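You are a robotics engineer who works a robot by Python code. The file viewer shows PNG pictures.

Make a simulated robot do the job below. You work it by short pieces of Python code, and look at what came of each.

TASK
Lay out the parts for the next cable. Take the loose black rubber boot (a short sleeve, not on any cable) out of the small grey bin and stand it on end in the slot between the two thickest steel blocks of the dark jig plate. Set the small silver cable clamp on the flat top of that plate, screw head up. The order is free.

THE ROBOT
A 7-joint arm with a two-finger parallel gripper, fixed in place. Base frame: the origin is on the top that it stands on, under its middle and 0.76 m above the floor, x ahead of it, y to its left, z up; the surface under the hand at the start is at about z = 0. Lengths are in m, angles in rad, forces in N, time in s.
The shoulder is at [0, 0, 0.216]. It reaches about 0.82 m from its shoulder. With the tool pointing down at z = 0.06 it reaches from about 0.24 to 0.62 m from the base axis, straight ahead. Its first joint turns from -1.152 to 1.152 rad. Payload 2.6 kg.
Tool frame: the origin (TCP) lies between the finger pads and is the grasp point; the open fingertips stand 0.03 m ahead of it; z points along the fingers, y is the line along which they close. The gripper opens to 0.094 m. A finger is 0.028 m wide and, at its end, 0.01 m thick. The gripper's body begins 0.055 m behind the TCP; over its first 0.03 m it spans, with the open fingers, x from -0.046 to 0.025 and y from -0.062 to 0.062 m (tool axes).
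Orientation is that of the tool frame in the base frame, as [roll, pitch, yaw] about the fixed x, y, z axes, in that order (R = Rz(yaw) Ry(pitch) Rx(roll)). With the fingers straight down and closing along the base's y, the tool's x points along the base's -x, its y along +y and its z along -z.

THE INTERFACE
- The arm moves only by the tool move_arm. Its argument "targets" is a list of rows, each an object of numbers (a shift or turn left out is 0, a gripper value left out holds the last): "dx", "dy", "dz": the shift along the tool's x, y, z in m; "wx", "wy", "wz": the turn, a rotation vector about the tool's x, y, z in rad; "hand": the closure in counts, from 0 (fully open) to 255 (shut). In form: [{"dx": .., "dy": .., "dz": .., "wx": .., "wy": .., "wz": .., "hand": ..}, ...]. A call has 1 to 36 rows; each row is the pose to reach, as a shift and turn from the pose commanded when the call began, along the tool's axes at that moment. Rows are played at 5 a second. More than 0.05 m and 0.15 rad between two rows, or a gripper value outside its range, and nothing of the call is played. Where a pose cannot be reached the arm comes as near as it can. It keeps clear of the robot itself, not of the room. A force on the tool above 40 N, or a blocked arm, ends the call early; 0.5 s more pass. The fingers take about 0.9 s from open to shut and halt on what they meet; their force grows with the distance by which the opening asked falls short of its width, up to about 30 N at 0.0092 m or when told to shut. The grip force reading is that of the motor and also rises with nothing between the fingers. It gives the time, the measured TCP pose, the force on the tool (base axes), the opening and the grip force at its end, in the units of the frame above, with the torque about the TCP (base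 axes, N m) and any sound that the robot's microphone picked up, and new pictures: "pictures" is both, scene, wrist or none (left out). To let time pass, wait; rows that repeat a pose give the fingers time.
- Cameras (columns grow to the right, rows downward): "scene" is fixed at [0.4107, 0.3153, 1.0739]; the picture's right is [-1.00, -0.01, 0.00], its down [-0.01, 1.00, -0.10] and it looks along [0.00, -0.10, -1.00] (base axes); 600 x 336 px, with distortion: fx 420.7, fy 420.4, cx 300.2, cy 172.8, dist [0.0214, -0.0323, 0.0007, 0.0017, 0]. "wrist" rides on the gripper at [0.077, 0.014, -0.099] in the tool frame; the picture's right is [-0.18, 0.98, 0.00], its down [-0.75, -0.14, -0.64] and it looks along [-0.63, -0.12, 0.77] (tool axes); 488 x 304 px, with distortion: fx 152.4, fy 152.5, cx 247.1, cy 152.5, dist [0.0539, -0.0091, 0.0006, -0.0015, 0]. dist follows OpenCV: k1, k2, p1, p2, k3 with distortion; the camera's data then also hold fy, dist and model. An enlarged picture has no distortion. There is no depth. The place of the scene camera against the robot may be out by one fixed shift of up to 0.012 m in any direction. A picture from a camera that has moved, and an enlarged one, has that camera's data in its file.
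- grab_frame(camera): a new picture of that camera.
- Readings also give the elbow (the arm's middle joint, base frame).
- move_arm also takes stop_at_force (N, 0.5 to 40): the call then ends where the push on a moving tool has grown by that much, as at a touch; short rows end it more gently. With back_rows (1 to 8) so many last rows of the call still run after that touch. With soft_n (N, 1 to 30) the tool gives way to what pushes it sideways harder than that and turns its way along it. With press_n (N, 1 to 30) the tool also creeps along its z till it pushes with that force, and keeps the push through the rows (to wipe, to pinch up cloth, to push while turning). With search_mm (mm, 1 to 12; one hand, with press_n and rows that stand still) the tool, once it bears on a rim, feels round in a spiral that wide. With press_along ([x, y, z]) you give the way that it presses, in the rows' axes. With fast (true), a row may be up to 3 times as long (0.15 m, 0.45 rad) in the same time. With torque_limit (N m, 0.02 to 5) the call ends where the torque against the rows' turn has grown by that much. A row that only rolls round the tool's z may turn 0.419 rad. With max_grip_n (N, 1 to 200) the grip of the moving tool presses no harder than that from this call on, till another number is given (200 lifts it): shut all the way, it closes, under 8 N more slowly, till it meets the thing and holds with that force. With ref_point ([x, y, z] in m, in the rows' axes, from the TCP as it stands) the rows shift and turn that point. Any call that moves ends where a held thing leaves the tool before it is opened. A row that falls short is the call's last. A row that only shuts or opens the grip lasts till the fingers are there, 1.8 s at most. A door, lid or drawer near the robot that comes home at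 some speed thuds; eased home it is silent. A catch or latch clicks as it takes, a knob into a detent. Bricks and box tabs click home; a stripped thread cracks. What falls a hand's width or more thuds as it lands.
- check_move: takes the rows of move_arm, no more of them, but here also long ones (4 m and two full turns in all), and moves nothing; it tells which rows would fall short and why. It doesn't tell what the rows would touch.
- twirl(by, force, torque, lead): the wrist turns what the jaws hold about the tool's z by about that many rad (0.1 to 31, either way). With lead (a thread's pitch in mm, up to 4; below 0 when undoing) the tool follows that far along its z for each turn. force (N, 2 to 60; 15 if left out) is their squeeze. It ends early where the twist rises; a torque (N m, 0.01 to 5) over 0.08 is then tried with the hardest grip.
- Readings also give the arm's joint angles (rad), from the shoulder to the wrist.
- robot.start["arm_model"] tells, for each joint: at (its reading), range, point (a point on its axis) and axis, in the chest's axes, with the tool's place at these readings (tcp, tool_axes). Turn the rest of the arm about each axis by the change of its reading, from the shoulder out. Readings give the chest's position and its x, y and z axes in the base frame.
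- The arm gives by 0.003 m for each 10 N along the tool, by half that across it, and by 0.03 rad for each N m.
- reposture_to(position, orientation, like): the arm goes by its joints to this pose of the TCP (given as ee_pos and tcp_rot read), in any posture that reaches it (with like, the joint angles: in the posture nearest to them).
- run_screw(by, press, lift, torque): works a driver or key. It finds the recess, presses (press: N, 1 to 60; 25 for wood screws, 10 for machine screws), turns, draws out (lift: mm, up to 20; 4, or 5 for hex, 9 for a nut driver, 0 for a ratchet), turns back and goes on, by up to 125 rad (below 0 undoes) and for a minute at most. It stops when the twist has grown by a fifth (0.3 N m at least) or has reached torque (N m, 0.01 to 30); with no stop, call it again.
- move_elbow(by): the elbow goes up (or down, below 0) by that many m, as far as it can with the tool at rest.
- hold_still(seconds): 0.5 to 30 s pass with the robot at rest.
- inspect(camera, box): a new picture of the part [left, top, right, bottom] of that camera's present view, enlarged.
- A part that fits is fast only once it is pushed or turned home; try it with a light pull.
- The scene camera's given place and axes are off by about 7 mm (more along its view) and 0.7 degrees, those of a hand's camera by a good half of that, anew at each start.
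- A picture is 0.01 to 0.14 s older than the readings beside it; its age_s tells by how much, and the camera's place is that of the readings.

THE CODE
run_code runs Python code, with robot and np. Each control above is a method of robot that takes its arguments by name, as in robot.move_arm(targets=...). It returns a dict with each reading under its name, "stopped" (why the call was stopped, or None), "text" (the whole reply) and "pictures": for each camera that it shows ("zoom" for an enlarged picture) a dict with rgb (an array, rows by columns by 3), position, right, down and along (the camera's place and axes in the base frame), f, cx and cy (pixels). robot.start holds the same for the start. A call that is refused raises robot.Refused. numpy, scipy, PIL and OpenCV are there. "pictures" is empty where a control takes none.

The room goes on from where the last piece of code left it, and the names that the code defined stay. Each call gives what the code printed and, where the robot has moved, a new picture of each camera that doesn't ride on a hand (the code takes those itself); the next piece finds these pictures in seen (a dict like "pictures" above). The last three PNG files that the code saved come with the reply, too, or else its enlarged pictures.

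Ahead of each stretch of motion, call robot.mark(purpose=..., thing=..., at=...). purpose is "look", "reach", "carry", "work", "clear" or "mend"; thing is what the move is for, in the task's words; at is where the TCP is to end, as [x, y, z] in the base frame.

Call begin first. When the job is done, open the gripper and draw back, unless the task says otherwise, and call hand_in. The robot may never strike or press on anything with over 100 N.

Request:
begin()

```text
The code runs in /workdir/runs/start0.
t: 0.0
ee_pos: [0.3204, -0.0946, 0.2771]
tcp_rot: [-3.141, 0.001, 3.141]
force: [0.7, -0.4, 0.0]
torque: [-0.02, -0.01, -0.01]
grip_width: 0.0939
grip_force: 0.1
joint angles: [0.284, -0.005, -0.003, 1.826, -0.466, 1.574, -0.752]
elbow: [0.0226, -0.0069, 0.5241]
chest position: [0.0005, -0.0003, 0.216]
chest axes: [[1.0, 0.0, 0.0], [0.0, 1.0, 0.0], [0.0, 0.0, 1.0]]
at 0 s; pictures: scene
```

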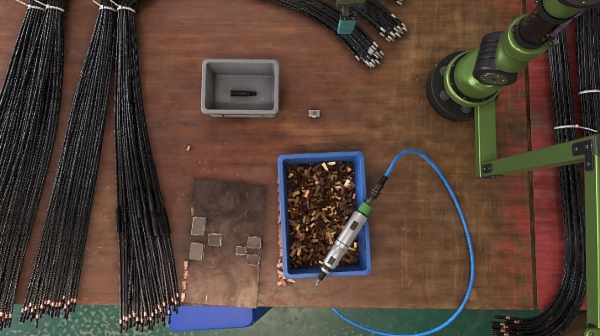

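```python
print(robot.start.keys())
print(robot.start['arm_model'])
print({k:v for k,v in robot.start['pictures']['scene'].items() if k!='rgb'})
a=robot.inspect(camera='scene',box=[190,45,290,125])
b=robot.inspect(camera='scene',box=[180,195,280,285])
c=robot.inspect(camera='scene',box=[290,95,340,135])
print(a['text'])
for r in (a,b,c):
    print({k:(v if k!='rgb' else v.shape) for k,v in r['pictures']['zoom'].items()})
```

```text
dict_keys(['stopped', 'text', 't', 'ee_pos', 'tcp_rot', 'force', 'torque', 'grip_width', 'grip_force', 'joint angles', 'elbow', 'chest position', 'chest axes', 'pictures', 'arm_model'])
{'at': [0.28397, -0.00454, -0.00279, 1.82509, -0.4653, 1.57464, -0.75206], 'range': [[-1.11701, 1.11701], [-1.46608, 2.05949], [-2.56563, 2.56563], [0.03491, 2.56563], [-2.86234, 2.86234], [-2.86234, 2.86234], [-3.00197, 3.00197]], 'point': [[0.0, 0.0, -0.116], [0.0, 0.0, 0.0], [-0.0004, 0.0001, 0.093], [0.0253, -0.0075, 0.3101], [0.1241, -0.0366, 0.3125], [0.32, -0.0944, 0.2604], [0.32, -0.0944, 0.1954]], 'axis': [[0.0, 0.0, -1.0], [0.2802, 0.96, 0.0], [-0.0043, 0.0012, 1.0], [0.2829, 0.9592, 0.0], [0.9294, -0.2741, -0.2473], [0.5916, 0.6323, -0.5002], [0.0, 0.0, -1.0]], 'slides': [False, False, False, False, False, False, False], 'tcp': [0.32, -0.0944, 0.0604], 'tool_axes': [[-1.0, 0.0, 0.0], [0.0, 1.0, 0.0], [0.0, 0.0, -1.0]]}
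{'position': array([0.4107, 0.3153, 1.0739]), 'right': array([-0.9999, -0.015 ,  0.    ]), 'down': array([-0.015 ,  0.9952, -0.0965]), 'along': array([ 0.0014, -0.0964, -0.9953]), 'f': 420.7, 'cx': 300.2, 'cy': 172.8, 'fy': 420.4, 'dist': array([ 0.0214, -0.0323,  0.0007,  0.0017,  0.    ]), 'model': 'radial', 'age_s': 0.085}
4.16 times; it has an f, cx and cy of its own
{'position': array([0.4107, 0.3153, 1.0739]), 'right': array([-0.9999, -0.015 ,  0.    ]), 'down': array([-0.015 ,  0.9952, -0.0965]), 'along': array([ 0.0014, -0.0964, -0.9953]), 'f': 1748.3, 'cx': 550.1, 'cy': 530.7, 'age_s': 0.085, 'rgb': (332, 600, 3)}
{'position': array([0.4107, 0.3153, 1.0739]), 'right': array([-0.9999, -0.015 ,  0.    ]), 'down': array([-0.015 ,  0.9952, -0.0965]), 'along': array([ 0.0014, -0.0964, -0.9953]), 'f': 1553.9, 'cx': 559.2, 'cy': -82.0, 'age_s': 0.085, 'rgb': (332, 600, 3)}
{'position': array([0.4107, 0.3153, 1.0739]), 'right': array([-0.9999, -0.015 ,  0.    ]), 'down': array([-0.015 ,  0.9952, -0.0965]), 'along': array([ 0.0014, -0.0964, -0.9953]), 'f': 3485.7, 'cx': 177.7, 'cy': 645.0, 'age_s': 0.085, 'rgb': (332, 600, 3)}
at 0 s; pictures: 002_zoom.png, 003_zoom.png, 004_zoom.png
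```

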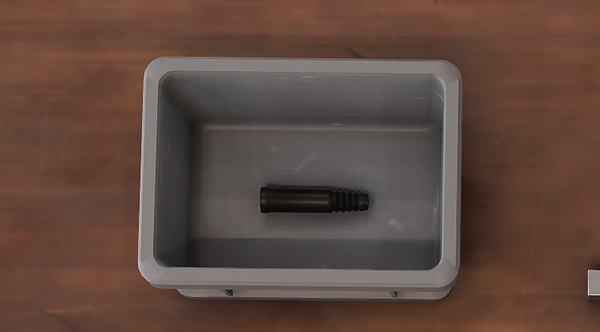

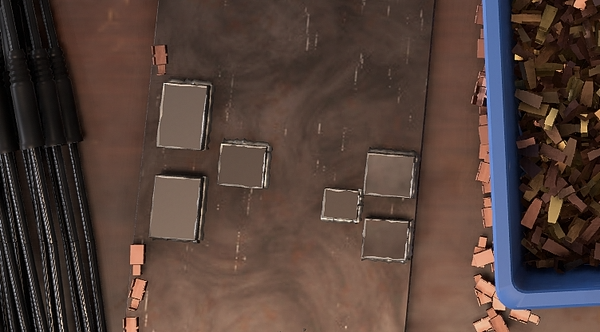

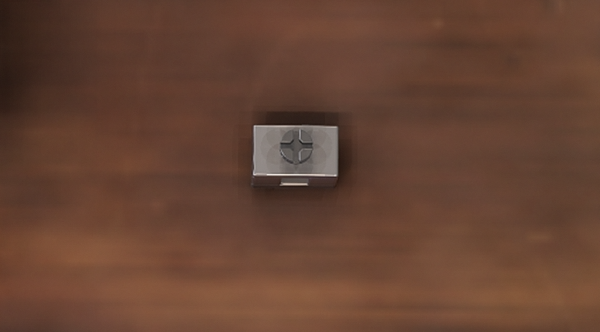

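```python
from PIL import Image
import cv2
Z={}
Z['bin']=a['pictures']['zoom'];Z['plate']=b['pictures']['zoom'];Z['clamp']=c['pictures']['zoom']
def save(p,name,s=1):
    im=Image.fromarray(np.asarray(p['rgb'] if isinstance(p,dict) else p).astype(np.uint8))
    if s!=1: im=im.resize((int(im.width*s),int(im.height*s)),Image.LANCZOS)
    im.save(name)
w=robot.grab_frame(camera='wrist')
print(w['pictures'].keys())
W0=w['pictures']['wrist']
print({k:v for k,v in W0.items() if k!='rgb'})
save(W0,'w0.png',2.5)
d=robot.inspect(camera='scene',box=[175,208,240,268]);Z['blocks']=d['pictures']['zoom']
e=robot.inspect(camera='scene',box=[215,75,275,110]);Z['boot']=e['pictures']['zoom']
save(Z['blocks'],'blocks.png',2);save(Z['boot'],'boot.png',2)
for k in('blocks','boot'):print({k:v for k,v in Z[k].items() if k!='rgb'})
```

```text
dict_keys(['wrist'])
{'position': array([ 0.2425, -0.081 ,  0.375 ]), 'right': array([1.834e-01, 9.830e-01, 4.000e-04]), 'down': array([ 0.7536, -0.1409,  0.6421]), 'along': array([ 0.6312, -0.1175, -0.7666]), 'f': 152.4, 'cx': 247.1, 'cy': 152.5, 'fy': 152.5, 'dist': array([ 0.0539, -0.0091,  0.0006, -0.0015,  0.    ]), 'model': 'radial', 'age_s': 0.095}
{'position': array([0.4107, 0.3153, 1.0739]), 'right': array([-0.9999, -0.015 ,  0.    ]), 'down': array([-0.015 ,  0.9952, -0.0965]), 'along': array([ 0.0014, -0.0964, -0.9953]), 'f': 2328.7, 'cx': 812.9, 'cy': -194.9, 'age_s': 0.085}
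{'position': array([0.4107, 0.3153, 1.0739]), 'right': array([-0.9999, -0.015 ,  0.    ]), 'down': array([-0.015 ,  0.9952, -0.0965]), 'along': array([ 0.0014, -0.0964, -0.9953]), 'f': 3987.2, 'cx': 823.2, 'cy': 927.2, 'age_s': 0.085}
at 0 s; pictures: w0.png, blocks.png, boot.png
```

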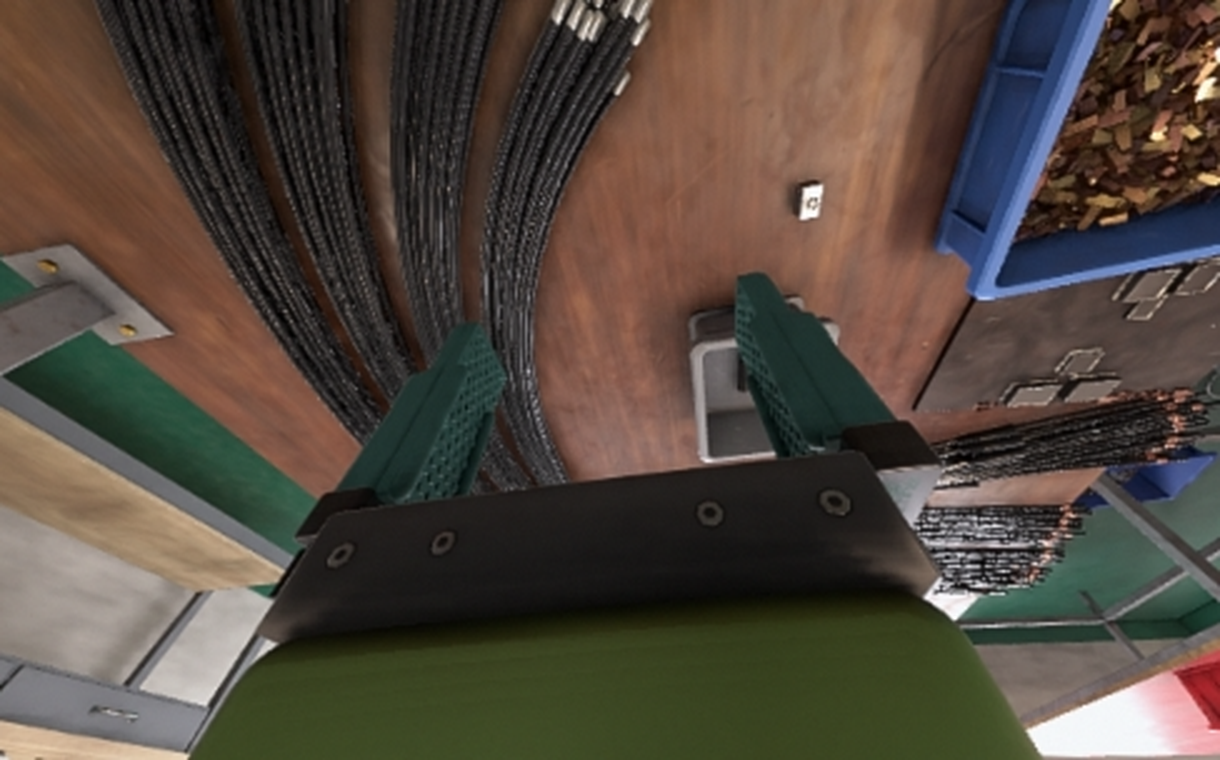

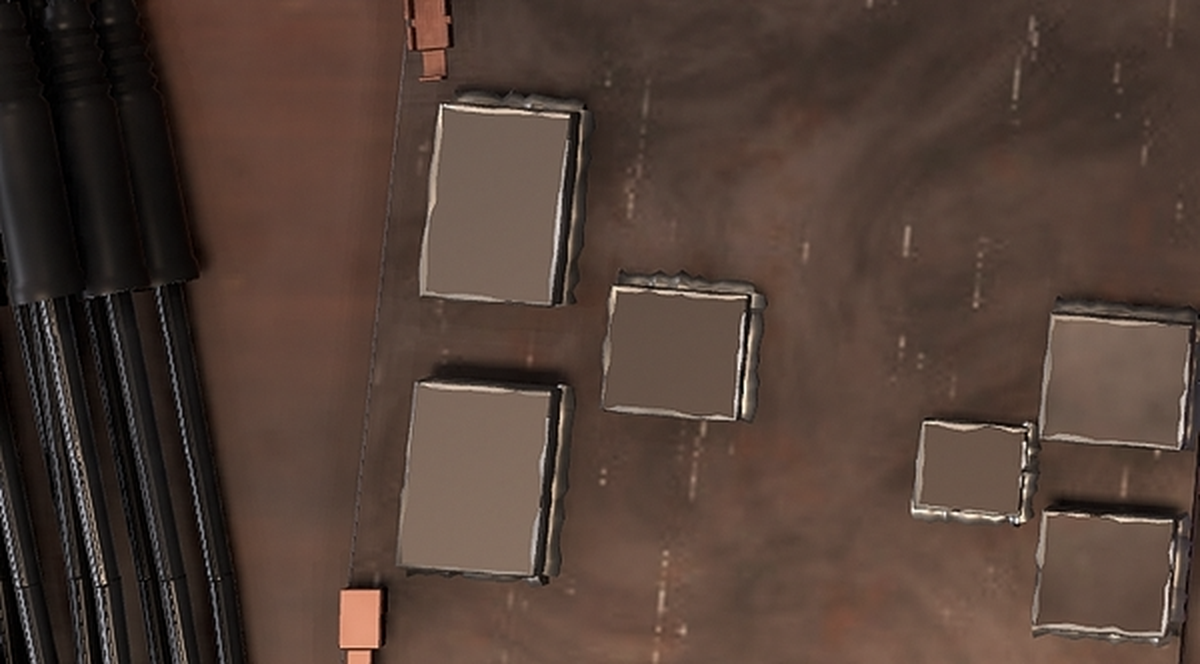

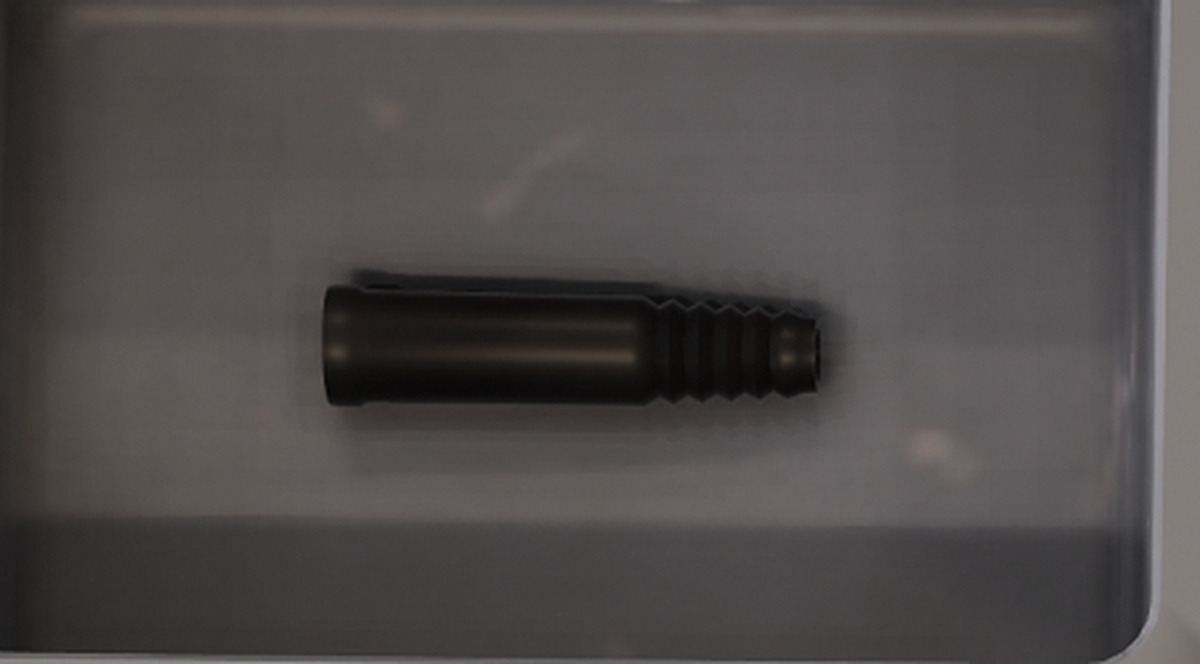

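```python
from scipy.spatial.transform import Rotation as Rot
def ray(p,u,v):
    if 'dist' in p and p['dist'] is not None:
        K=np.array([[p['f'],0,p['cx']],[0,p.get('fy',p['f']),p['cy']],[0,0,1]])
        x,y=cv2.undistortPointsIter(np.array([[[u,v]]],float),K,np.array(p['dist']),None,None,(3,100,1e-10))[0,0]
    else:
        x=(u-p['cx'])/p['f'];y=(v-p['cy'])/p['f']
    d=x*np.array(p['right'])+y*np.array(p['down'])+np.array(p['along'])
    return np.array(p['position']),d/np.linalg.norm(d)
def onz(p,u,v,z):
    o,d=ray(p,u,v);return o+d*(z-o[2])/d[2]
def proj(p,P):
    q=np.array(P)-p['position'];c=np.array([q@p['right'],q@p['down'],q@p['along']])
    if 'dist' in p:
        K=np.array([[p['f'],0,p['cx']],[0,p.get('fy',p['f']),p['cy']],[0,0,1]])
        return cv2.projectPoints(c.reshape(1,3),np.zeros(3),np.zeros(3),K,np.array(p['dist']))[0].ravel()
    return np.array([p['f']*c[0]/c[2]+p['cx'],p['f']*c[1]/c[2]+p['cy']])
def tri(*rs):
    A=np.zeros((3,3));b=np.zeros(3)
    for o,d in rs:
        M=np.eye(3)-np.outer(d,d);A+=M;b+=M@o
    P=np.linalg.solve(A,b)
    return P,[np.linalg.norm(np.cross(P-o,d)) for o,d in rs]
np.set_printoptions(precision=4,suppress=True)
print('boot',onz(Z['boot'],323/2,346/2,0.01),onz(Z['boot'],820/2,355/2,0.01))
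print('clamp',[onz(Z['clamp'],u,v,0.015) for u,v in[(254,125),(338,126),(337,176),(253,175),(296,146)]])
print('bin',[onz(Z['bin'],u,v,0.07) for u,v in[(143,57),(462,60),(458,289),(138,286),(160,72),(445,74),(441,270),(154,266)]])
for z in(0.01,0.03):
  print('blk',z,[onz(Z['blocks'],u/2,v/2,z) for u,v in[(441,103),(570,112),(553,304),(420,295),(417,380),(552,390),(533,577),(398,566)]])
r1=robot.inspect(camera='wrist',box=[385,95,488,170]);Z['w_pl']=r1['pictures']['zoom']
r2=robot.inspect(camera='wrist',box=[265,105,350,190]);Z['w_bin']=r2['pictures']['zoom']
r3=robot.inspect(camera='wrist',box=[305,65,345,95]);Z['w_cl']=r3['pictures']['zoom']
for k in('w_pl','w_bin','w_cl'):
    save(Z[k],k+'.png',2);print({k:(v if k!='rgb' else v.shape) for k,v in Z[k].items()})
```

```text
boot [0.596  0.0081 0.01  ] [0.5281 0.0083 0.01  ]
clamp [array([0.391 , 0.0506, 0.015 ]), array([0.365 , 0.0505, 0.015 ]), array([0.3651, 0.0663, 0.015 ]), array([0.3911, 0.0664, 0.015 ]), array([0.3779, 0.057 , 0.015 ])]
bin [array([ 0.6575, -0.0603,  0.07  ]), array([ 0.4685, -0.0613,  0.07  ]), array([0.4681, 0.0769, 0.07  ]), array([0.6553, 0.0779, 0.07  ]), array([ 0.6471, -0.0512,  0.07  ]), array([ 0.4784, -0.0526,  0.07  ]), array([0.4783, 0.0657, 0.07  ]), array([0.6464, 0.0659, 0.07  ])]
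blk 0.01 [array([0.6796, 0.3288, 0.01  ]), array([0.6503, 0.3303, 0.01  ]), array([0.6525, 0.3736, 0.01  ]), array([0.6827, 0.372 , 0.01  ]), array([0.6826, 0.391 , 0.01  ]), array([0.652 , 0.3928, 0.01  ]), array([0.6547, 0.4344, 0.01  ]), array([0.6852, 0.4325, 0.01  ])]
blk 0.03 [array([0.6746, 0.3285, 0.03  ]), array([0.6458, 0.3301, 0.03  ]), array([0.648 , 0.3725, 0.03  ]), array([0.6776, 0.3709, 0.03  ]), array([0.6775, 0.3896, 0.03  ]), array([0.6475, 0.3914, 0.03  ]), array([0.6502, 0.4322, 0.03  ]), array([0.68  , 0.4303, 0.03  ])]
{'position': array([ 0.2425, -0.081 ,  0.375 ]), 'right': array([0.1834, 0.983 , 0.0004]), 'down': array([ 0.7536, -0.1409,  0.6421]), 'along': array([ 0.6312, -0.1175, -0.7666]), 'f': 649.8, 'cx': -503.6, 'cy': 236.4, 'age_s': 0.095, 'rgb': (308, 488, 3)}
{'position': array([ 0.2425, -0.081 ,  0.375 ]), 'right': array([0.1834, 0.983 , 0.0004]), 'down': array([ 0.7536, -0.1409,  0.6421]), 'along': array([ 0.6312, -0.1175, -0.7666]), 'f': 555.7, 'cx': 27.4, 'cy': 172.0, 'age_s': 0.095, 'rgb': (308, 488, 3)}
{'position': array([ 0.2425, -0.081 ,  0.375 ]), 'right': array([0.1834, 0.983 , 0.0004]), 'down': array([ 0.7536, -0.1409,  0.6421]), 'along': array([ 0.6312, -0.1175, -0.7666]), 'f': 1590.8, 'cx': -552.5, 'cy': 894.2, 'age_s': 0.095, 'rgb': (308, 488, 3)}
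at 0 s; pictures: w_pl.png, w_bin.png, w_cl.png
```

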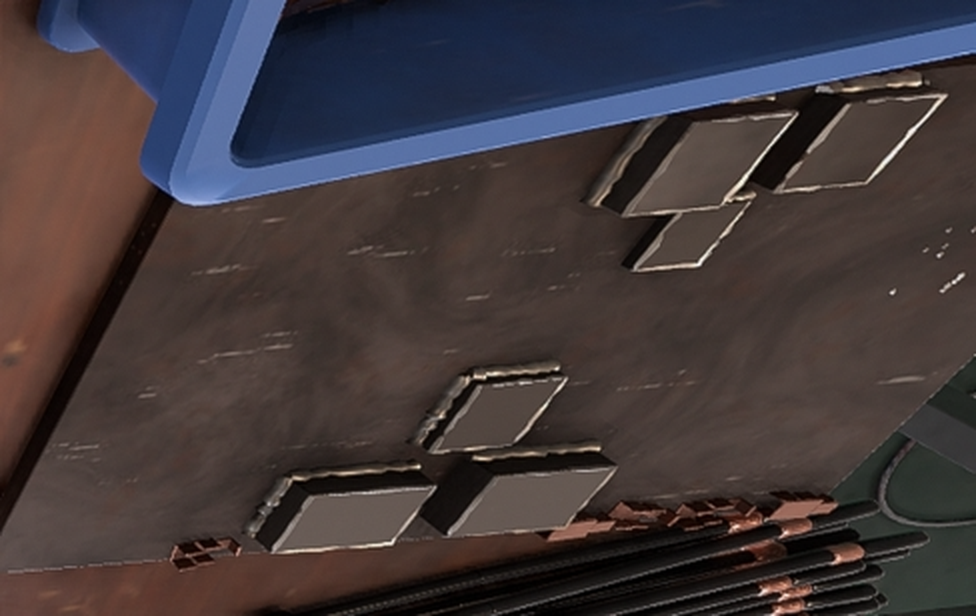

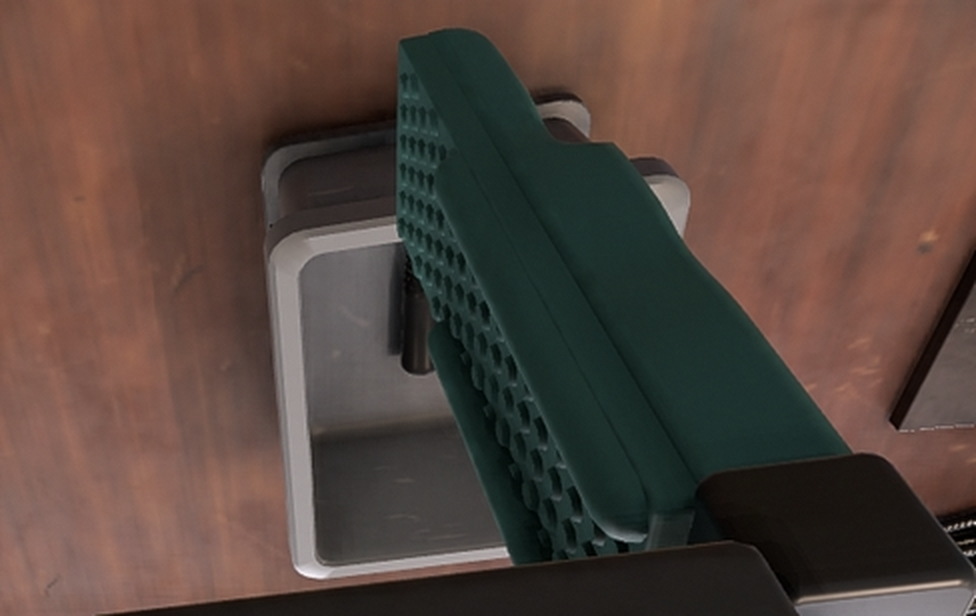

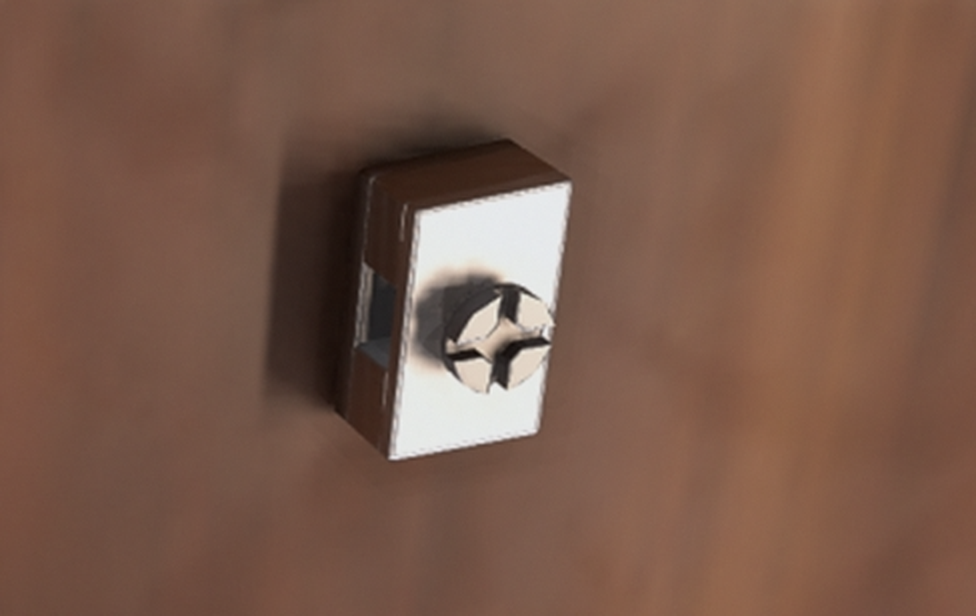

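```python
def T2(k1,p1,k2,p2,s1=2,s2=2):
    P,e=tri(ray(Z[k1],p1[0]/s1,p1[1]/s1),ray(Z[k2],p2[0]/s2,p2[1]/s2));return P,round(e[0]*2,4)
for n,s,w_ in [('A',(570,112),(303,497)),('A',(553,304),(434,486)),('A',(420,295),(394,543)),('A',(441,103),(272,552)),
 ('B',(552,390),(497,476)),('B',(533,577),(616,467)),('B',(398,566),(563,527)),('B',(417,380),(445,535)),
 ('C',(752,295),(474,385)),('C',(738,419),(567,375)),('C',(603,410),(512,445)),('C',(612,286),(434,452)),
 ('D',(1190,323),(694,122)),('D',(1180,448),(797,112)),('D',(1042,440),(724,204)),('D',(1052,313),(621,215)),
 ('E',(1176,518),(850,102)),('E',(1163,638),(946,95)),('E',(1034,628),(865,183)),('E',(1044,510),(774,192)),
 ('F',(924,420),(632,270)),('F',(913,510),(700,265))]:
    print(n,*T2('blocks',s,'w_pl',w_))
for s,w_ in [((254,125),(390,459)),((338,126),(416,211)),((337,176),(571,181)),((253,175),(538,432)),((296,146),(500,340))]:
    print('cl',*T2('clamp',s,'w_cl',w_,1,2))
for s,w_ in [((445,74),(300,255)),((160,72),(318,562)),((260,200),(418,373))]:
    print('bin',*T2('bin',s,'w_bin',w_,1,2))
r=robot.inspect(camera='scene',box=[170,170,290,315]);Z['plate2']=r['pictures']['zoom'];save(Z['plate2'],'pl2.png',2.5)
print({k:(v if k!='rgb' else v.shape) for k,v in Z['plate2'].items()})
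save(robot.start['pictures']['scene'],'s0.png',2.5)
```

```text
A [0.6449 0.3335 0.0141] 0.0108
A [0.6466 0.3765 0.0155] 0.0112
A [0.6759 0.3755 0.0158] 0.0129
A [0.6731 0.3327 0.0153] 0.0129
B [0.6455 0.3958 0.0159] 0.0122
B [0.6488 0.4368 0.0152] 0.011
B [0.6789 0.4352 0.0149] 0.0118
B [0.6763 0.3943 0.0144] 0.0125
C [0.6033 0.3736 0.0099] 0.0101
C [0.6046 0.4017 0.0106] 0.0119
C [0.6354 0.4001 0.0107] 0.0113
C [0.6336 0.3728 0.0116] 0.0127
D [0.5027 0.3778 0.0164] 0.0112
D [0.5044 0.4054 0.0164] 0.0108
D [0.5352 0.4044 0.0161] 0.0115
D [0.534  0.3763 0.0156] 0.0112
E [0.5051 0.421  0.0146] 0.0108
E [0.5076 0.4474 0.0144] 0.0102
E [0.5366 0.4459 0.0135] 0.0104
E [0.5349 0.42   0.0139] 0.0109
F [0.5631 0.4011 0.0084] 0.0113
F [0.5648 0.4212 0.0088] 0.0115
cl [0.3862 0.0549 0.019 ] 0.0117
cl [0.3604 0.0546 0.0201] 0.0111
cl [0.3605 0.0701 0.0197] 0.011
cl [0.3862 0.0704 0.0188] 0.0116
cl [0.3734 0.0626 0.0252] 0.0114
bin [ 0.4741 -0.0453  0.0728] 0.0143
bin [ 0.644  -0.0448  0.0676] 0.0151
bin [0.5927 0.0127 0.0104] 0.0105
{'position': array([0.4107, 0.3153, 1.0739]), 'right': array([-0.9999, -0.015 ,  0.    ]), 'down': array([-0.015 ,  0.9952, -0.0965]), 'along': array([ 0.0014, -0.0964, -0.9953]), 'f': 964.4, 'cx': 460.8, 'cy': 6.4, 'age_s': 0.085, 'rgb': (332, 600, 3)}
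at 0 s; pictures: pl2.png, s0.png
```

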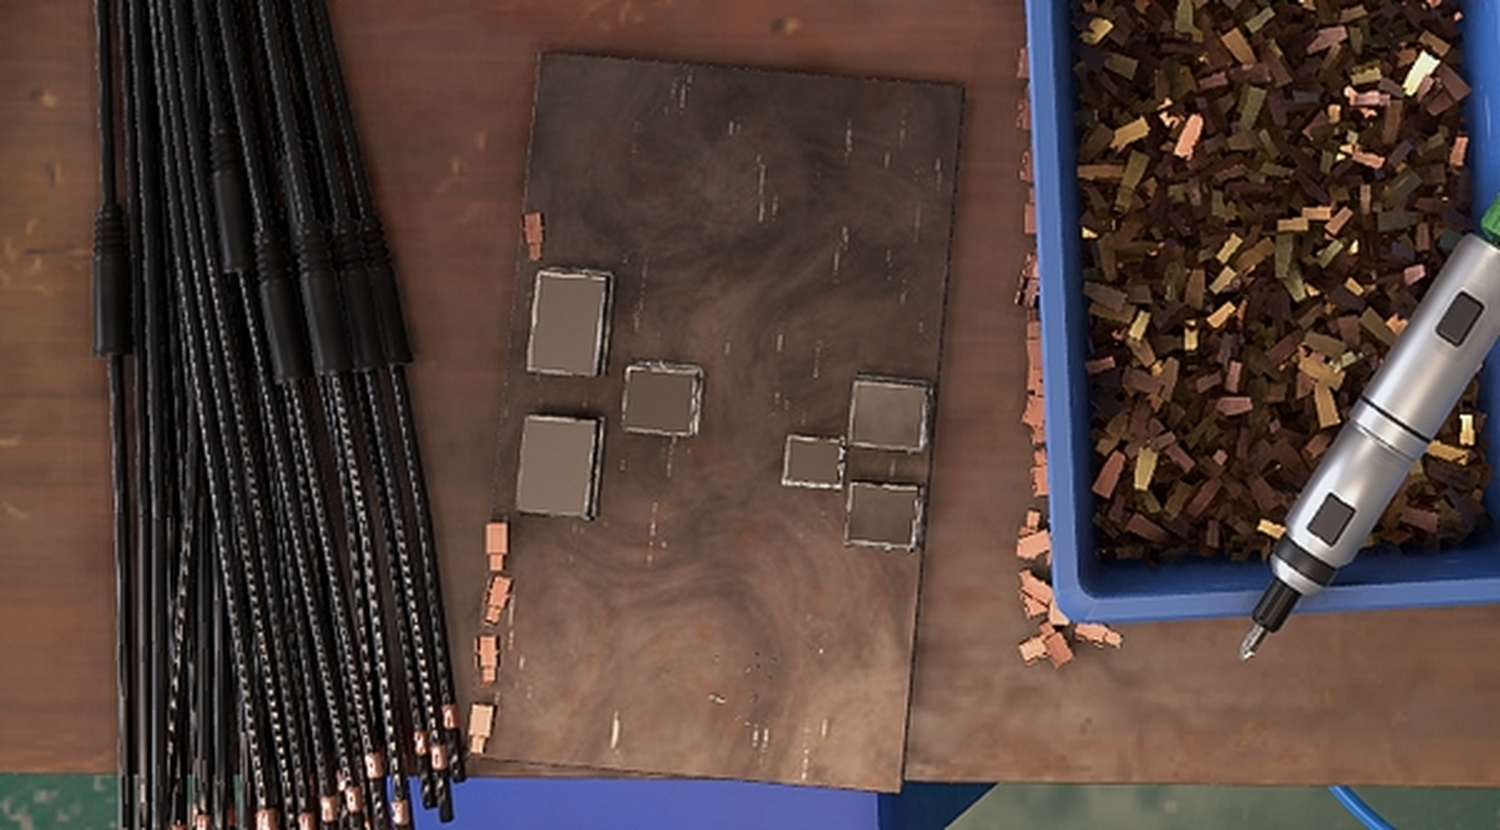

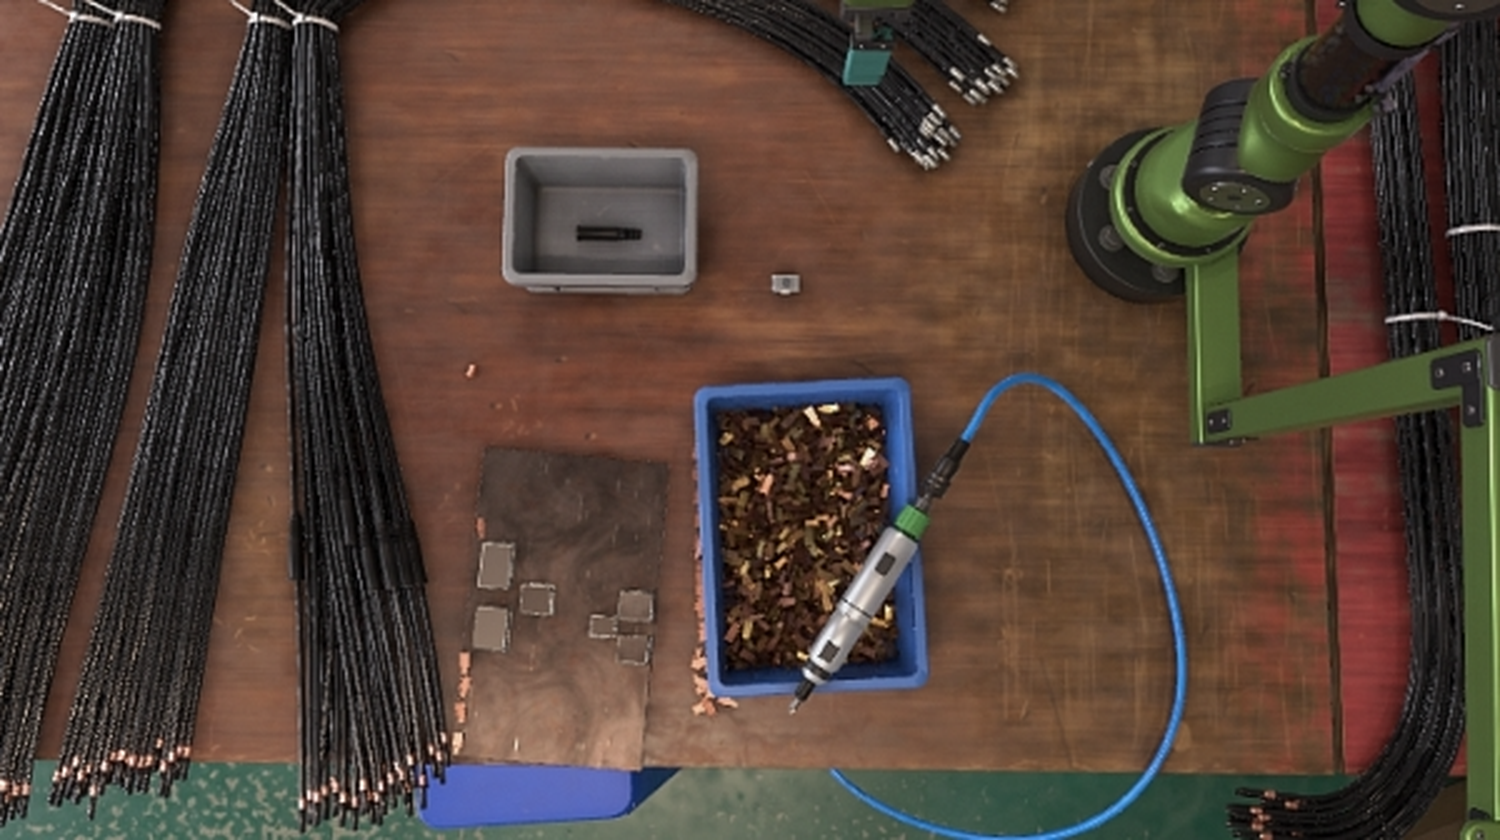

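```python
Z['s0']=robot.start['pictures']['scene'];Z['w0']=W0
print('blue corner',T2('s0',(699,390),'w_pl',(180,195),2.5,2))
print('plate corners',T2('plate2',(541,53),'w0',(914,409),2.5,2.5),[onz(Z['plate2'],u/2.5,v/2.5,0.006) for u,v in[(541,53),(964,86),(901,793),(470,760)]])
print('blue',[onz(Z['s0'],u/2.5,v/2.5,0.1) for u,v in[(695,387),(908,377),(929,686),(709,697)]])
AM=robot.start['arm_model']
q0=np.array(AM['at']);rng=np.array(AM['range']);PT=np.array(AM['point'])+[0,0,0.216];AX=np.array(AM['axis']);AX/=np.linalg.norm(AX,axis=1)[:,None]
def fk(q,pts=False):
    R=np.eye(3);t=np.zeros(3);P=[]
    for i in range(7):
        P.append(R@PT[i]+t)
        Ri=Rot.from_rotvec(AX[i]*(q[i]-q0[i])).as_matrix()
        t=t+R@(PT[i]-Ri@PT[i]);R=R@Ri
    p=R@(np.array(AM['tcp'])+[0,0,0.216])+t;Rt=R@np.array(AM['tool_axes']).T
    return (p,Rt,np.array(P)) if pts else (p,Rt)
from scipy.optimize import least_squares
def ik(p,R,qi,w=0.01):
    def f(q):
        pp,RR=fk(q);return np.r_[(pp-p)*10,Rot.from_matrix(RR@R.T).as_rotvec(),w*(q-qi)]
    s=least_squares(f,np.clip(qi,rng[:,0]+1e-3,rng[:,1]-1e-3),bounds=(rng[:,0],rng[:,1]))
    return s.x,np.linalg.norm(f(s.x)[:6])
R0=np.diag([-1.,1,-1])
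def ori(az,tilt,roll=0):
    return Rot.from_euler('z',az,degrees=True).as_matrix()@Rot.from_euler('y',-tilt,degrees=True).as_matrix()@R0@Rot.from_euler('z',roll,degrees=True).as_matrix()
print(ori(0,25))
for name,p,R in[('clamp',[0.373,0.062,0.033],ori(0,0)),('cl place',[0.555,0.27,0.04],ori(45,0)),('boot',[0.55,0.012,0.038],ori(0,25))]:
    q,e=ik(np.array(p),R,q0);print(name,q,round(e,4),fk(q,1)[2][3])
qb=q
for az in(30,45,55):
  for sg in(1,-1):
    R=ori(az,65,180);p=np.array([0.66,0.385,0.048])-0.025*R[:,2]
    qi=qb.copy();qi[0]=-0.5;qi[6]+=sg*2.5
    q,e=ik(p,R,qi);print(az,sg,q,round(e,4),fk(q,1)[2][3],fk(q,1)[2][5])
```

```text
blue corner (array([0.457 , 0.1825, 0.0786]), np.float64(0.0115))
plate corners (array([ 0.6791,  0.2374, -0.0005]), np.float64(0.0157)) [array([0.6834, 0.2325, 0.006 ]), array([0.4952, 0.2443, 0.006 ]), array([0.5154, 0.5503, 0.006 ]), array([0.702 , 0.5392, 0.006 ])]
blue [array([0.4646, 0.1795, 0.1   ]), array([0.2658, 0.1671, 0.1   ]), array([0.2469, 0.45  , 0.1   ]), array([0.4462, 0.4631, 0.1   ])]
[[-0.9063  0.      0.4226]
 [ 0.      1.      0.    ]
 [-0.4226  0.     -0.9063]]
clamp [-0.1389  0.5195  0.0305  2.013  -0.2089  0.7077  0.0042] 0.0002 [0.1762 0.0255 0.4713]
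cl place [-0.4404  1.315   0.0573  0.4345 -0.5596  1.6668 -0.8237] 0.0012 [0.277  0.1323 0.2676]
boot [-0.0485  0.749  -0.0312  1.6299 -0.0688  0.3782 -0.0884] 0.0003 [0.2312 0.0103 0.4241]
30 1 [-0.4423  1.1844  0.1744  1.0456  0.3103 -0.2623  2.8165] 0.0001 [0.2668 0.1316 0.3075] [0.4834 0.283  0.1431]
30 -1 [-0.6113  1.1834 -0.1625  1.0457 -0.1191 -0.2566 -2.7506] 0.0001 [0.2461 0.167  0.3077] [0.4834 0.283  0.1431]
45 1 [-0.096   1.3482  0.7876  0.974  -0.1366 -0.0385  2.4263] 0.0004 [0.3034 0.049  0.2653] [0.5158 0.2409 0.1431]
45 -1 [-0.3752  1.2147  0.1311  0.9749 -1.0779 -0.3427 -2.181 ] 0.0009 [0.2779 0.1133 0.2982] [0.5157 0.2409 0.143 ]
55 1 [-0.0435  1.4525  0.955   0.8309  0.0252  0.2535  1.863 ] 0.0004 [0.3084 0.0361 0.2366] [0.543  0.218  0.1432]
55 -1 [-0.4709  1.2884 -0.2202  0.832  -1.1571 -0.701  -1.7016] 0.0007 [0.2748 0.133  0.2763] [0.5429 0.218  0.143 ]
at 0 s; pictures: none, as the robot has not moved
```

```python
from scipy.interpolate import CubicSpline, PchipInterpolator
from scipy.spatial.transform import Slerp
cmd={'p':np.array(robot.start['ee_pos'],float),'R':R0.copy(),'h':0.0}
def meas(r): return np.array(r['ee_pos']),Rot.from_euler('xyz',r['tcp_rot']).as_matrix()
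def hand(wd): return float(np.clip(255*(1-wd/0.094),0,255))
def plan(wps,step=0.035,rstep=0.11,nmin=2,start=None):
    """wps: (p,R,h); smooth path, eased at both ends"""
    s0=start or cmd
    Ps=[s0['p']]+[np.array(w[0],float) for w in wps];Rs=[s0['R']]+[w[1] for w in wps];Hs=[s0['h']]+[w[2] for w in wps]
    L=[0]
    for i in range(1,len(Ps)):
        L.append(L[-1]+max(np.linalg.norm(Ps[i]-Ps[i-1])/step,Rot.from_matrix(Rs[i]@Rs[i-1].T).magnitude()/rstep,1e-3))
    L=np.array(L);f=PchipInterpolator(L,np.array(Ps));sl=Slerp(L,Rot.from_matrix(np.array(Rs)))
    n=max(nmin,int(np.ceil(L[-1]))+2)
    v=np.ones(n)
    if n>=4: v[0]=v[-1]=0.35;v[1]=v[-2]=0.75
    s=np.minimum(np.cumsum(v)/v.sum()*L[-1],L[-1])
    return [(f(x),sl(x).as_matrix(),float(np.interp(x,L,Hs))) for x in s]
def rows(path):
    out=[]
    for p,R,h in path:
        d=cmd['R'].T@(p-cmd['p']);w=Rot.from_matrix(cmd['R'].T@R).as_rotvec()
        out.append(dict(dx=float(d[0]),dy=float(d[1]),dz=float(d[2]),wx=float(w[0]),wy=float(w[1]),wz=float(w[2]),hand=round(h)))
    return out
def run(path,**kw):
    r=robot.move_arm(targets=rows(path),**kw)
    if r['stopped']:
        cmd['p'],cmd['R']=meas(r);cmd['h']=path[-1][2]
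    else: cmd['p'],cmd['R'],cmd['h']=path[-1]
    print(r['text']);p,R=meas(r)
    print('err',p-path[-1][0],Rot.from_matrix(R@path[-1][1].T).as_rotvec())
    return r
for z in (0.0,0.015,0.018): print(z,onz(Z['w_cl'],335/2,410/2,z),onz(Z['w_cl'],390/2,459/2,z))
Rc=ori(0,15)
ctip=np.array([0.371,0.064,0.007])
pre=ctip-0.03*Rc[:,2]+[-0.01,0,0.06]
path=plan([(cmd['p']+[0.025,0.10,-0.06],ori(0,9),hand(0.07)),(pre,Rc,hand(0.05))])
print(len(path),robot.check_move(targets=rows(path))['text'])
robot.mark(purpose='reach',thing='small silver cable clamp',at=pre.tolist())
r=run(path,pictures='both')
W1=r['pictures']['wrist'];S1=r['pictures']['scene'];save(W1,'w1.png',2.5);r1_=r
```

```text
0.0 [ 0.3817  0.0584 -0.    ] [ 0.3884  0.0652 -0.    ]
0.015 [0.3761 0.0529 0.015 ] [0.3825 0.0593 0.015 ]
0.018 [0.375  0.0518 0.018 ] [0.3814 0.0581 0.018 ]
10 every row is in reach
t: 3.0
ee_pos: [0.3521, 0.0662, 0.0951]
tcp_rot: [-3.14, 0.258, -3.137]
force: [0.5, -0.5, 0.4]
torque: [0.04, -0.01, 0.02]
grip_width: 0.0554
grip_force: 0.0
joint angles: [-0.033, 0.218, 0.195, 2.251, -0.361, 0.501, 0.29]
elbow: [0.0919, 0.0103, 0.5118]
joints allow a turn about the tool's z of: [3.491, -3.84]
chest position: [0.0005, -0.0003, 0.216]
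chest axes: [[1.0, 0.0, 0.0], [0.0, 1.0, 0.0], [0.0, 0.0, 1.0]]
err [-0.0011  0.0022 -0.0009] [-0.0015  0.0038  0.0042]
at 3 s; pictures: scene, w1.png
```

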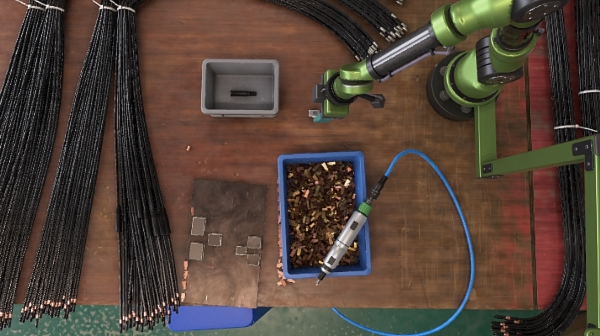

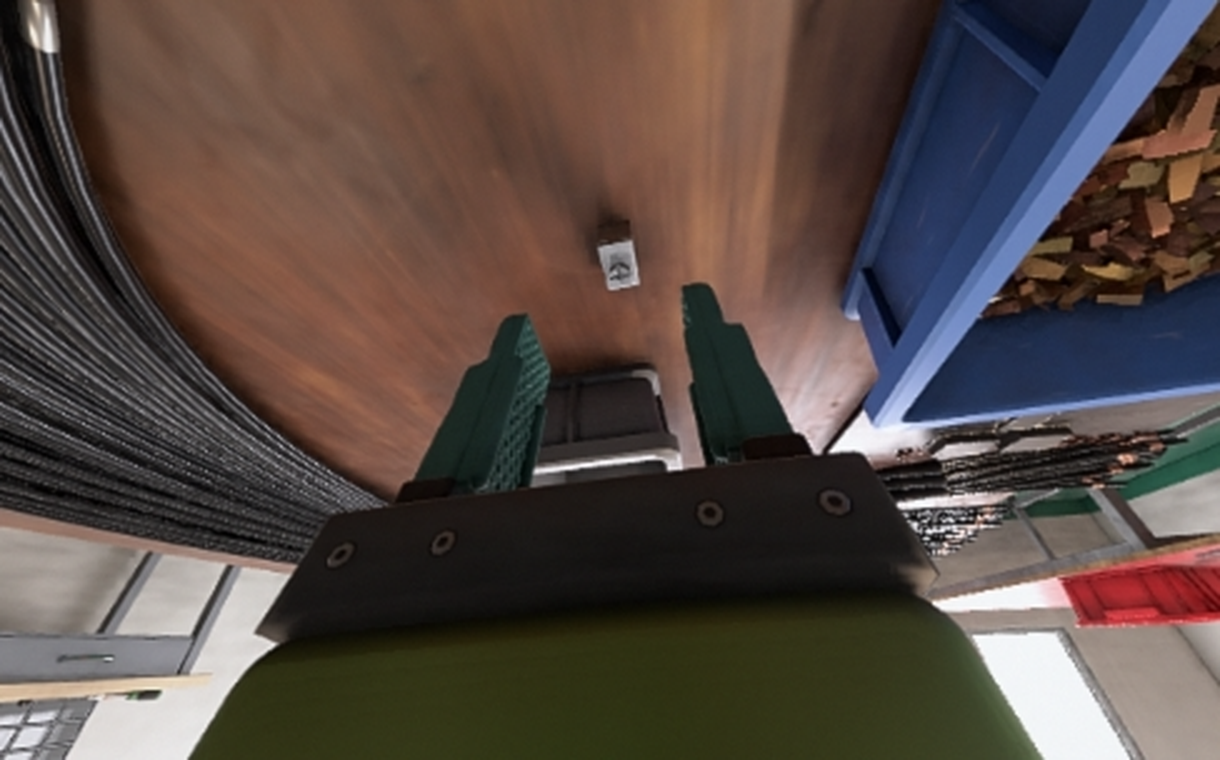

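```python
def insp(cam,box,name,s=2):
    r=robot.inspect(camera=cam,box=box);p=r['pictures']['zoom'];Z[name]=p;p['ee']=meas(r) if 'ee_pos' in r else None
    save(p,name+'.png',s);print(name,{k:(v if k!='rgb' else v.shape) for k,v in p.items() if k in('position','f','cx','cy','rgb','ee')});return p
insp('wrist',[222,80,272,125],'w1c');insp('wrist',[185,100,315,200],'w1f');insp('scene',[295,55,405,135],'s1g');
```

```text
w1c {'position': array([0.2524, 0.0794, 0.1711]), 'f': 1060.5, 'cx': 244.5, 'cy': 498.7, 'rgb': (308, 488, 3), 'ee': None}
w1f {'position': array([0.2524, 0.0794, 0.1711]), 'f': 472.8, 'cx': 234.8, 'cy': 161.7, 'rgb': (308, 488, 3), 'ee': None}
s1g {'position': array([0.4107, 0.3153, 1.0739]), 'f': 1746.5, 'cx': 93.8, 'cy': 488.7, 'rgb': (332, 600, 3), 'ee': None}
at 3 s; pictures: w1c.png, w1f.png, s1g.png
```

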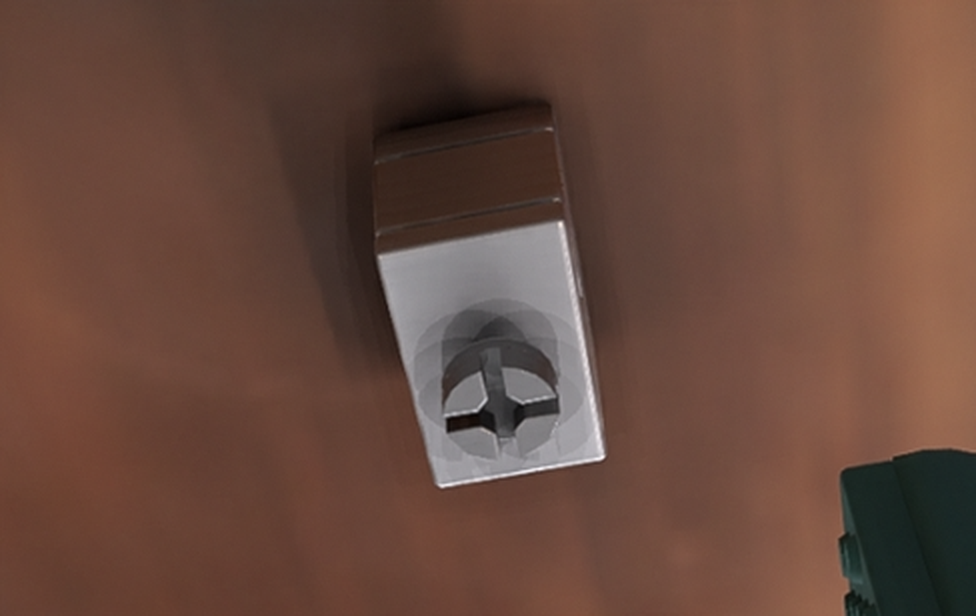

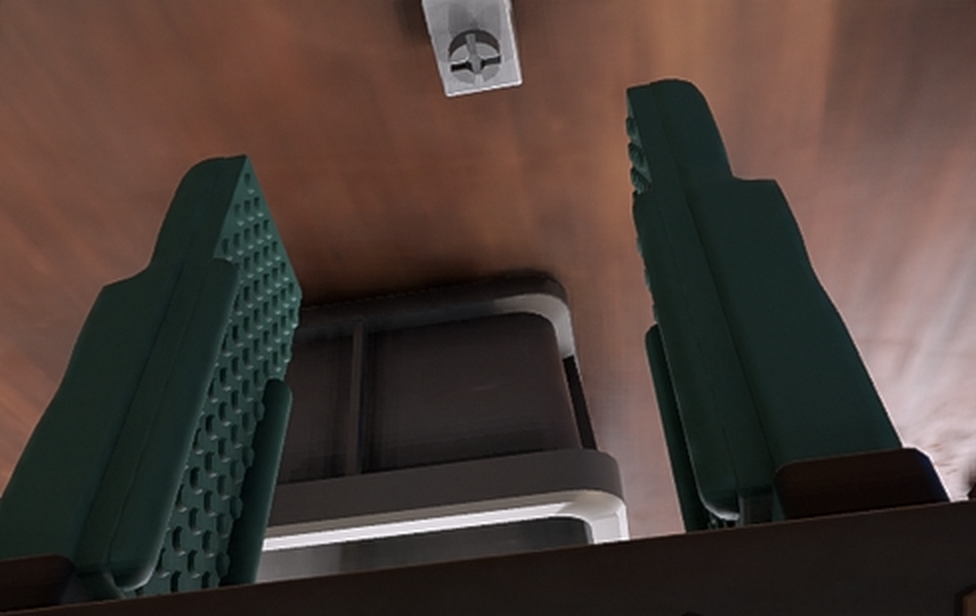

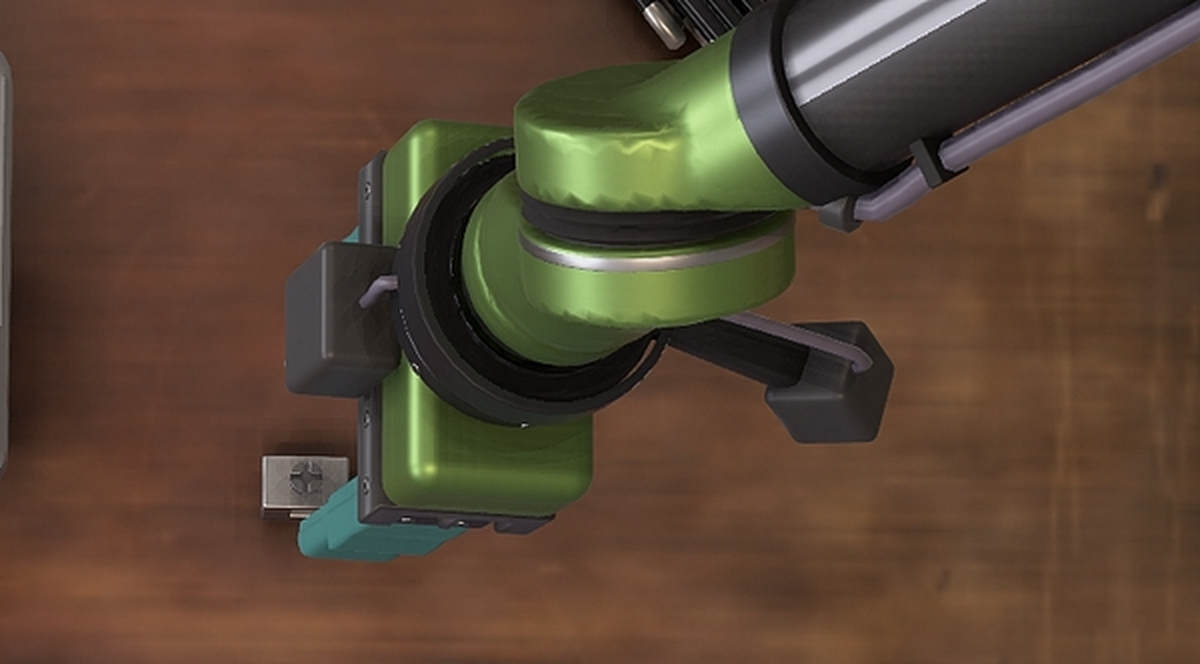

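```python
OBS=[]  # (point name, picture key, u, v)
def ob(n,k,u,v,s=2): OBS.append((n,k,u/s,v/s))
for n,a_,b_,c_ in [('c_ss',(378,254),(416,211),(338,126)),('c_sl',(563,220),(571,181),(337,176)),('c_ll',(606,459),(538,432),(253,175)),('c_ls',(440,488),(390,459),(254,125)),('c_scr',(502,412),(500,340),(296,146))]:
    ob(n,'w1c',*a_);ob(n,'w_cl',*b_);ob(n,'clamp',*c_,s=1)
ob('cb_ss','w1c',375,137);ob('cb_ss','w_cl',362,172);ob('cb_sl','w1c',550,101);ob('cb_sl','w_cl',508,139)
for n,s,w_ in [('A_ss',(570,112),(303,497)),('A_sl',(553,304),(434,486)),('A_ll',(420,295),(394,543)),('A_ls',(441,103),(272,552)),
 ('B_ss',(552,390),(497,476)),('B_sl',(533,577),(616,467)),('B_ll',(398,566),(563,527)),('B_ls',(417,380),(445,535)),
 ('C_ss',(752,295),(474,385)),('C_sl',(738,419),(567,375)),('C_ll',(603,410),(512,445)),('C_ls',(612,286),(434,452)),
 ('D_ss',(1190,323),(694,122)),('D_sl',(1180,448),(797,112)),('D_ll',(1042,440),(724,204)),('D_ls',(1052,313),(621,215)),
 ('E_ss',(1176,518),(850,102)),('E_sl',(1163,638),(946,95)),('E_ll',(1034,628),(865,183)),('E_ls',(1044,510),(774,192))]:
    ob(n,'blocks',*s);ob(n,'w_pl',*w_)
EE={'w1f':meas(r1_),'w_bin':meas(robot.start)}
FING=[('w1f',246/2,155/2,-1,1,0.0554),('w1f',301/2,293/2,-1,-1,0.0554),('w1f',627/2,89/2,1,1,0.0554),('w_bin',400/2,41/2,1,1,0.0939),('w_bin',398/2,232/2,1,-1,0.0939)]
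def isw(p): return p['position'][2]<0.9
def corr(p,x):
    d=x[0:6] if isw(p) else x[6:12]
    M=np.array([p['right'],p['down'],p['along']]).T
    U,_,Vt=np.linalg.svd(M);M=U@Vt
    M2=M@Rot.from_rotvec(d[3:]).as_matrix()
    q=dict(p);q['position']=p['position']+M@d[:3];q['right'],q['down'],q['along']=M2.T;return q
ZPRI={'cb_ss':(0,0.002),'cb_sl':(0,0.002)}
POSEK={}
def ba(verbose=True):
    names=sorted({o[0] for o in OBS});idx={n:i for i,n in enumerate(names)}
    P0=[tri(*[ray(Z[k],u,v) for m,k,u,v in OBS if m==n])[0] for n in names]
    def f(x):
        C={k:corr(Z[k],x) for k in {o[1] for o in OBS}|{o[0] for o in FING}}
        P=x[15:].reshape(-1,3);res=[]
        for n,k,u,v in OBS:
            c=C[k];dist=np.linalg.norm(P[idx[n]]-c['position'])
            sig=np.hypot(1.0,c['f']*(0.0004/dist+(0.001 if isw(c) else 0)))
            res+=list((proj(c,P[idx[n]])-[u,v])/sig)
        for k,u,v,sy,sx,wd in FING:
            p,R=EE[k];Q=p+R@[sx*(0.014+x[12]),sy*(wd/2+x[13]),0.03+x[14]]
            res+=list((proj(C[k],Q)-[u,v])/1.5)
        for n,(z,s) in ZPRI.items(): res.append((P[idx[n]][2]-z)/s)
        res+=list(x[0:3]/0.003)+list(x[3:6]/0.005)+list(x[6:9]/0.008)+list(x[9:12]/0.008)+list(x[12:15]/0.001)
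        return np.array(res)
    s=least_squares(f,np.r_[np.zeros(15),np.ravel(P0)],loss='soft_l1',x_scale=0.01)
    global X,PTS
    X=s.x[:15];PTS=dict(zip(names,s.x[15:].reshape(-1,3)))
    if verbose:
        print('wrist',X[:6],'scene',X[6:12],'fing',X[12:],'rms',np.sqrt(np.mean(s.fun**2)))
        for n in names: print(n,PTS[n])
        rr=s.fun[:2*len(OBS)].reshape(-1,2)
        print([(OBS[i][:2],rr[i]) for i in range(len(OBS)) if np.abs(rr[i]).max()>2.5]);print(s.fun[2*len(OBS):2*len(OBS)+2*len(FING)])
ba()
```

```text
wrist [ 0.0037 -0.0033  0.0008 -0.0026  0.0011  0.0082] scene [ 0.0023  0.0053  0.0098 -0.0044  0.0055  0.0056] fing [-0.0004  0.001  -0.0003] rms 0.41697371961069135
A_ll [0.6699 0.3783 0.0199]
A_ls [0.6669 0.3359 0.0191]
A_sl [0.641  0.3798 0.0187]
A_ss [0.639  0.3374 0.0169]
B_ll [0.6732 0.4375 0.019 ]
B_ls [0.6704 0.397  0.0184]
B_sl [0.6436 0.4395 0.0188]
B_ss [0.6402 0.3988 0.0196]
C_ll [0.6301 0.4034 0.0141]
C_ls [0.6284 0.3762 0.0153]
C_sl [0.5999 0.4052 0.0139]
C_ss [0.5983 0.3777 0.0122]
D_ll [0.5316 0.4089 0.0187]
D_ls [0.5302 0.381  0.0178]
D_sl [0.5012 0.4103 0.0185]
D_ss [0.4994 0.3829 0.0183]
E_ll [0.5331 0.45   0.0161]
E_ls [0.5313 0.4243 0.0164]
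E_sl [0.5046 0.4519 0.0167]
E_ss [0.5019 0.4258 0.0168]
c_ll [0.3823 0.0785 0.017 ]
c_ls [0.3821 0.063  0.0172]
c_scr [0.3695 0.0708 0.0234]
c_sl [0.3568 0.0785 0.0171]
c_ss [0.3565 0.063  0.0173]
cb_sl [0.3567 0.0786 0.0002]
cb_ss [0.3568 0.0633 0.0004]
[]
[ 0.0748 -0.4952  0.1037 -0.0327  0.2003 -1.4103 -0.1591  2.0354 -0.0267
  0.0704]
at 3 s; pictures: none, as the robot has not moved
```

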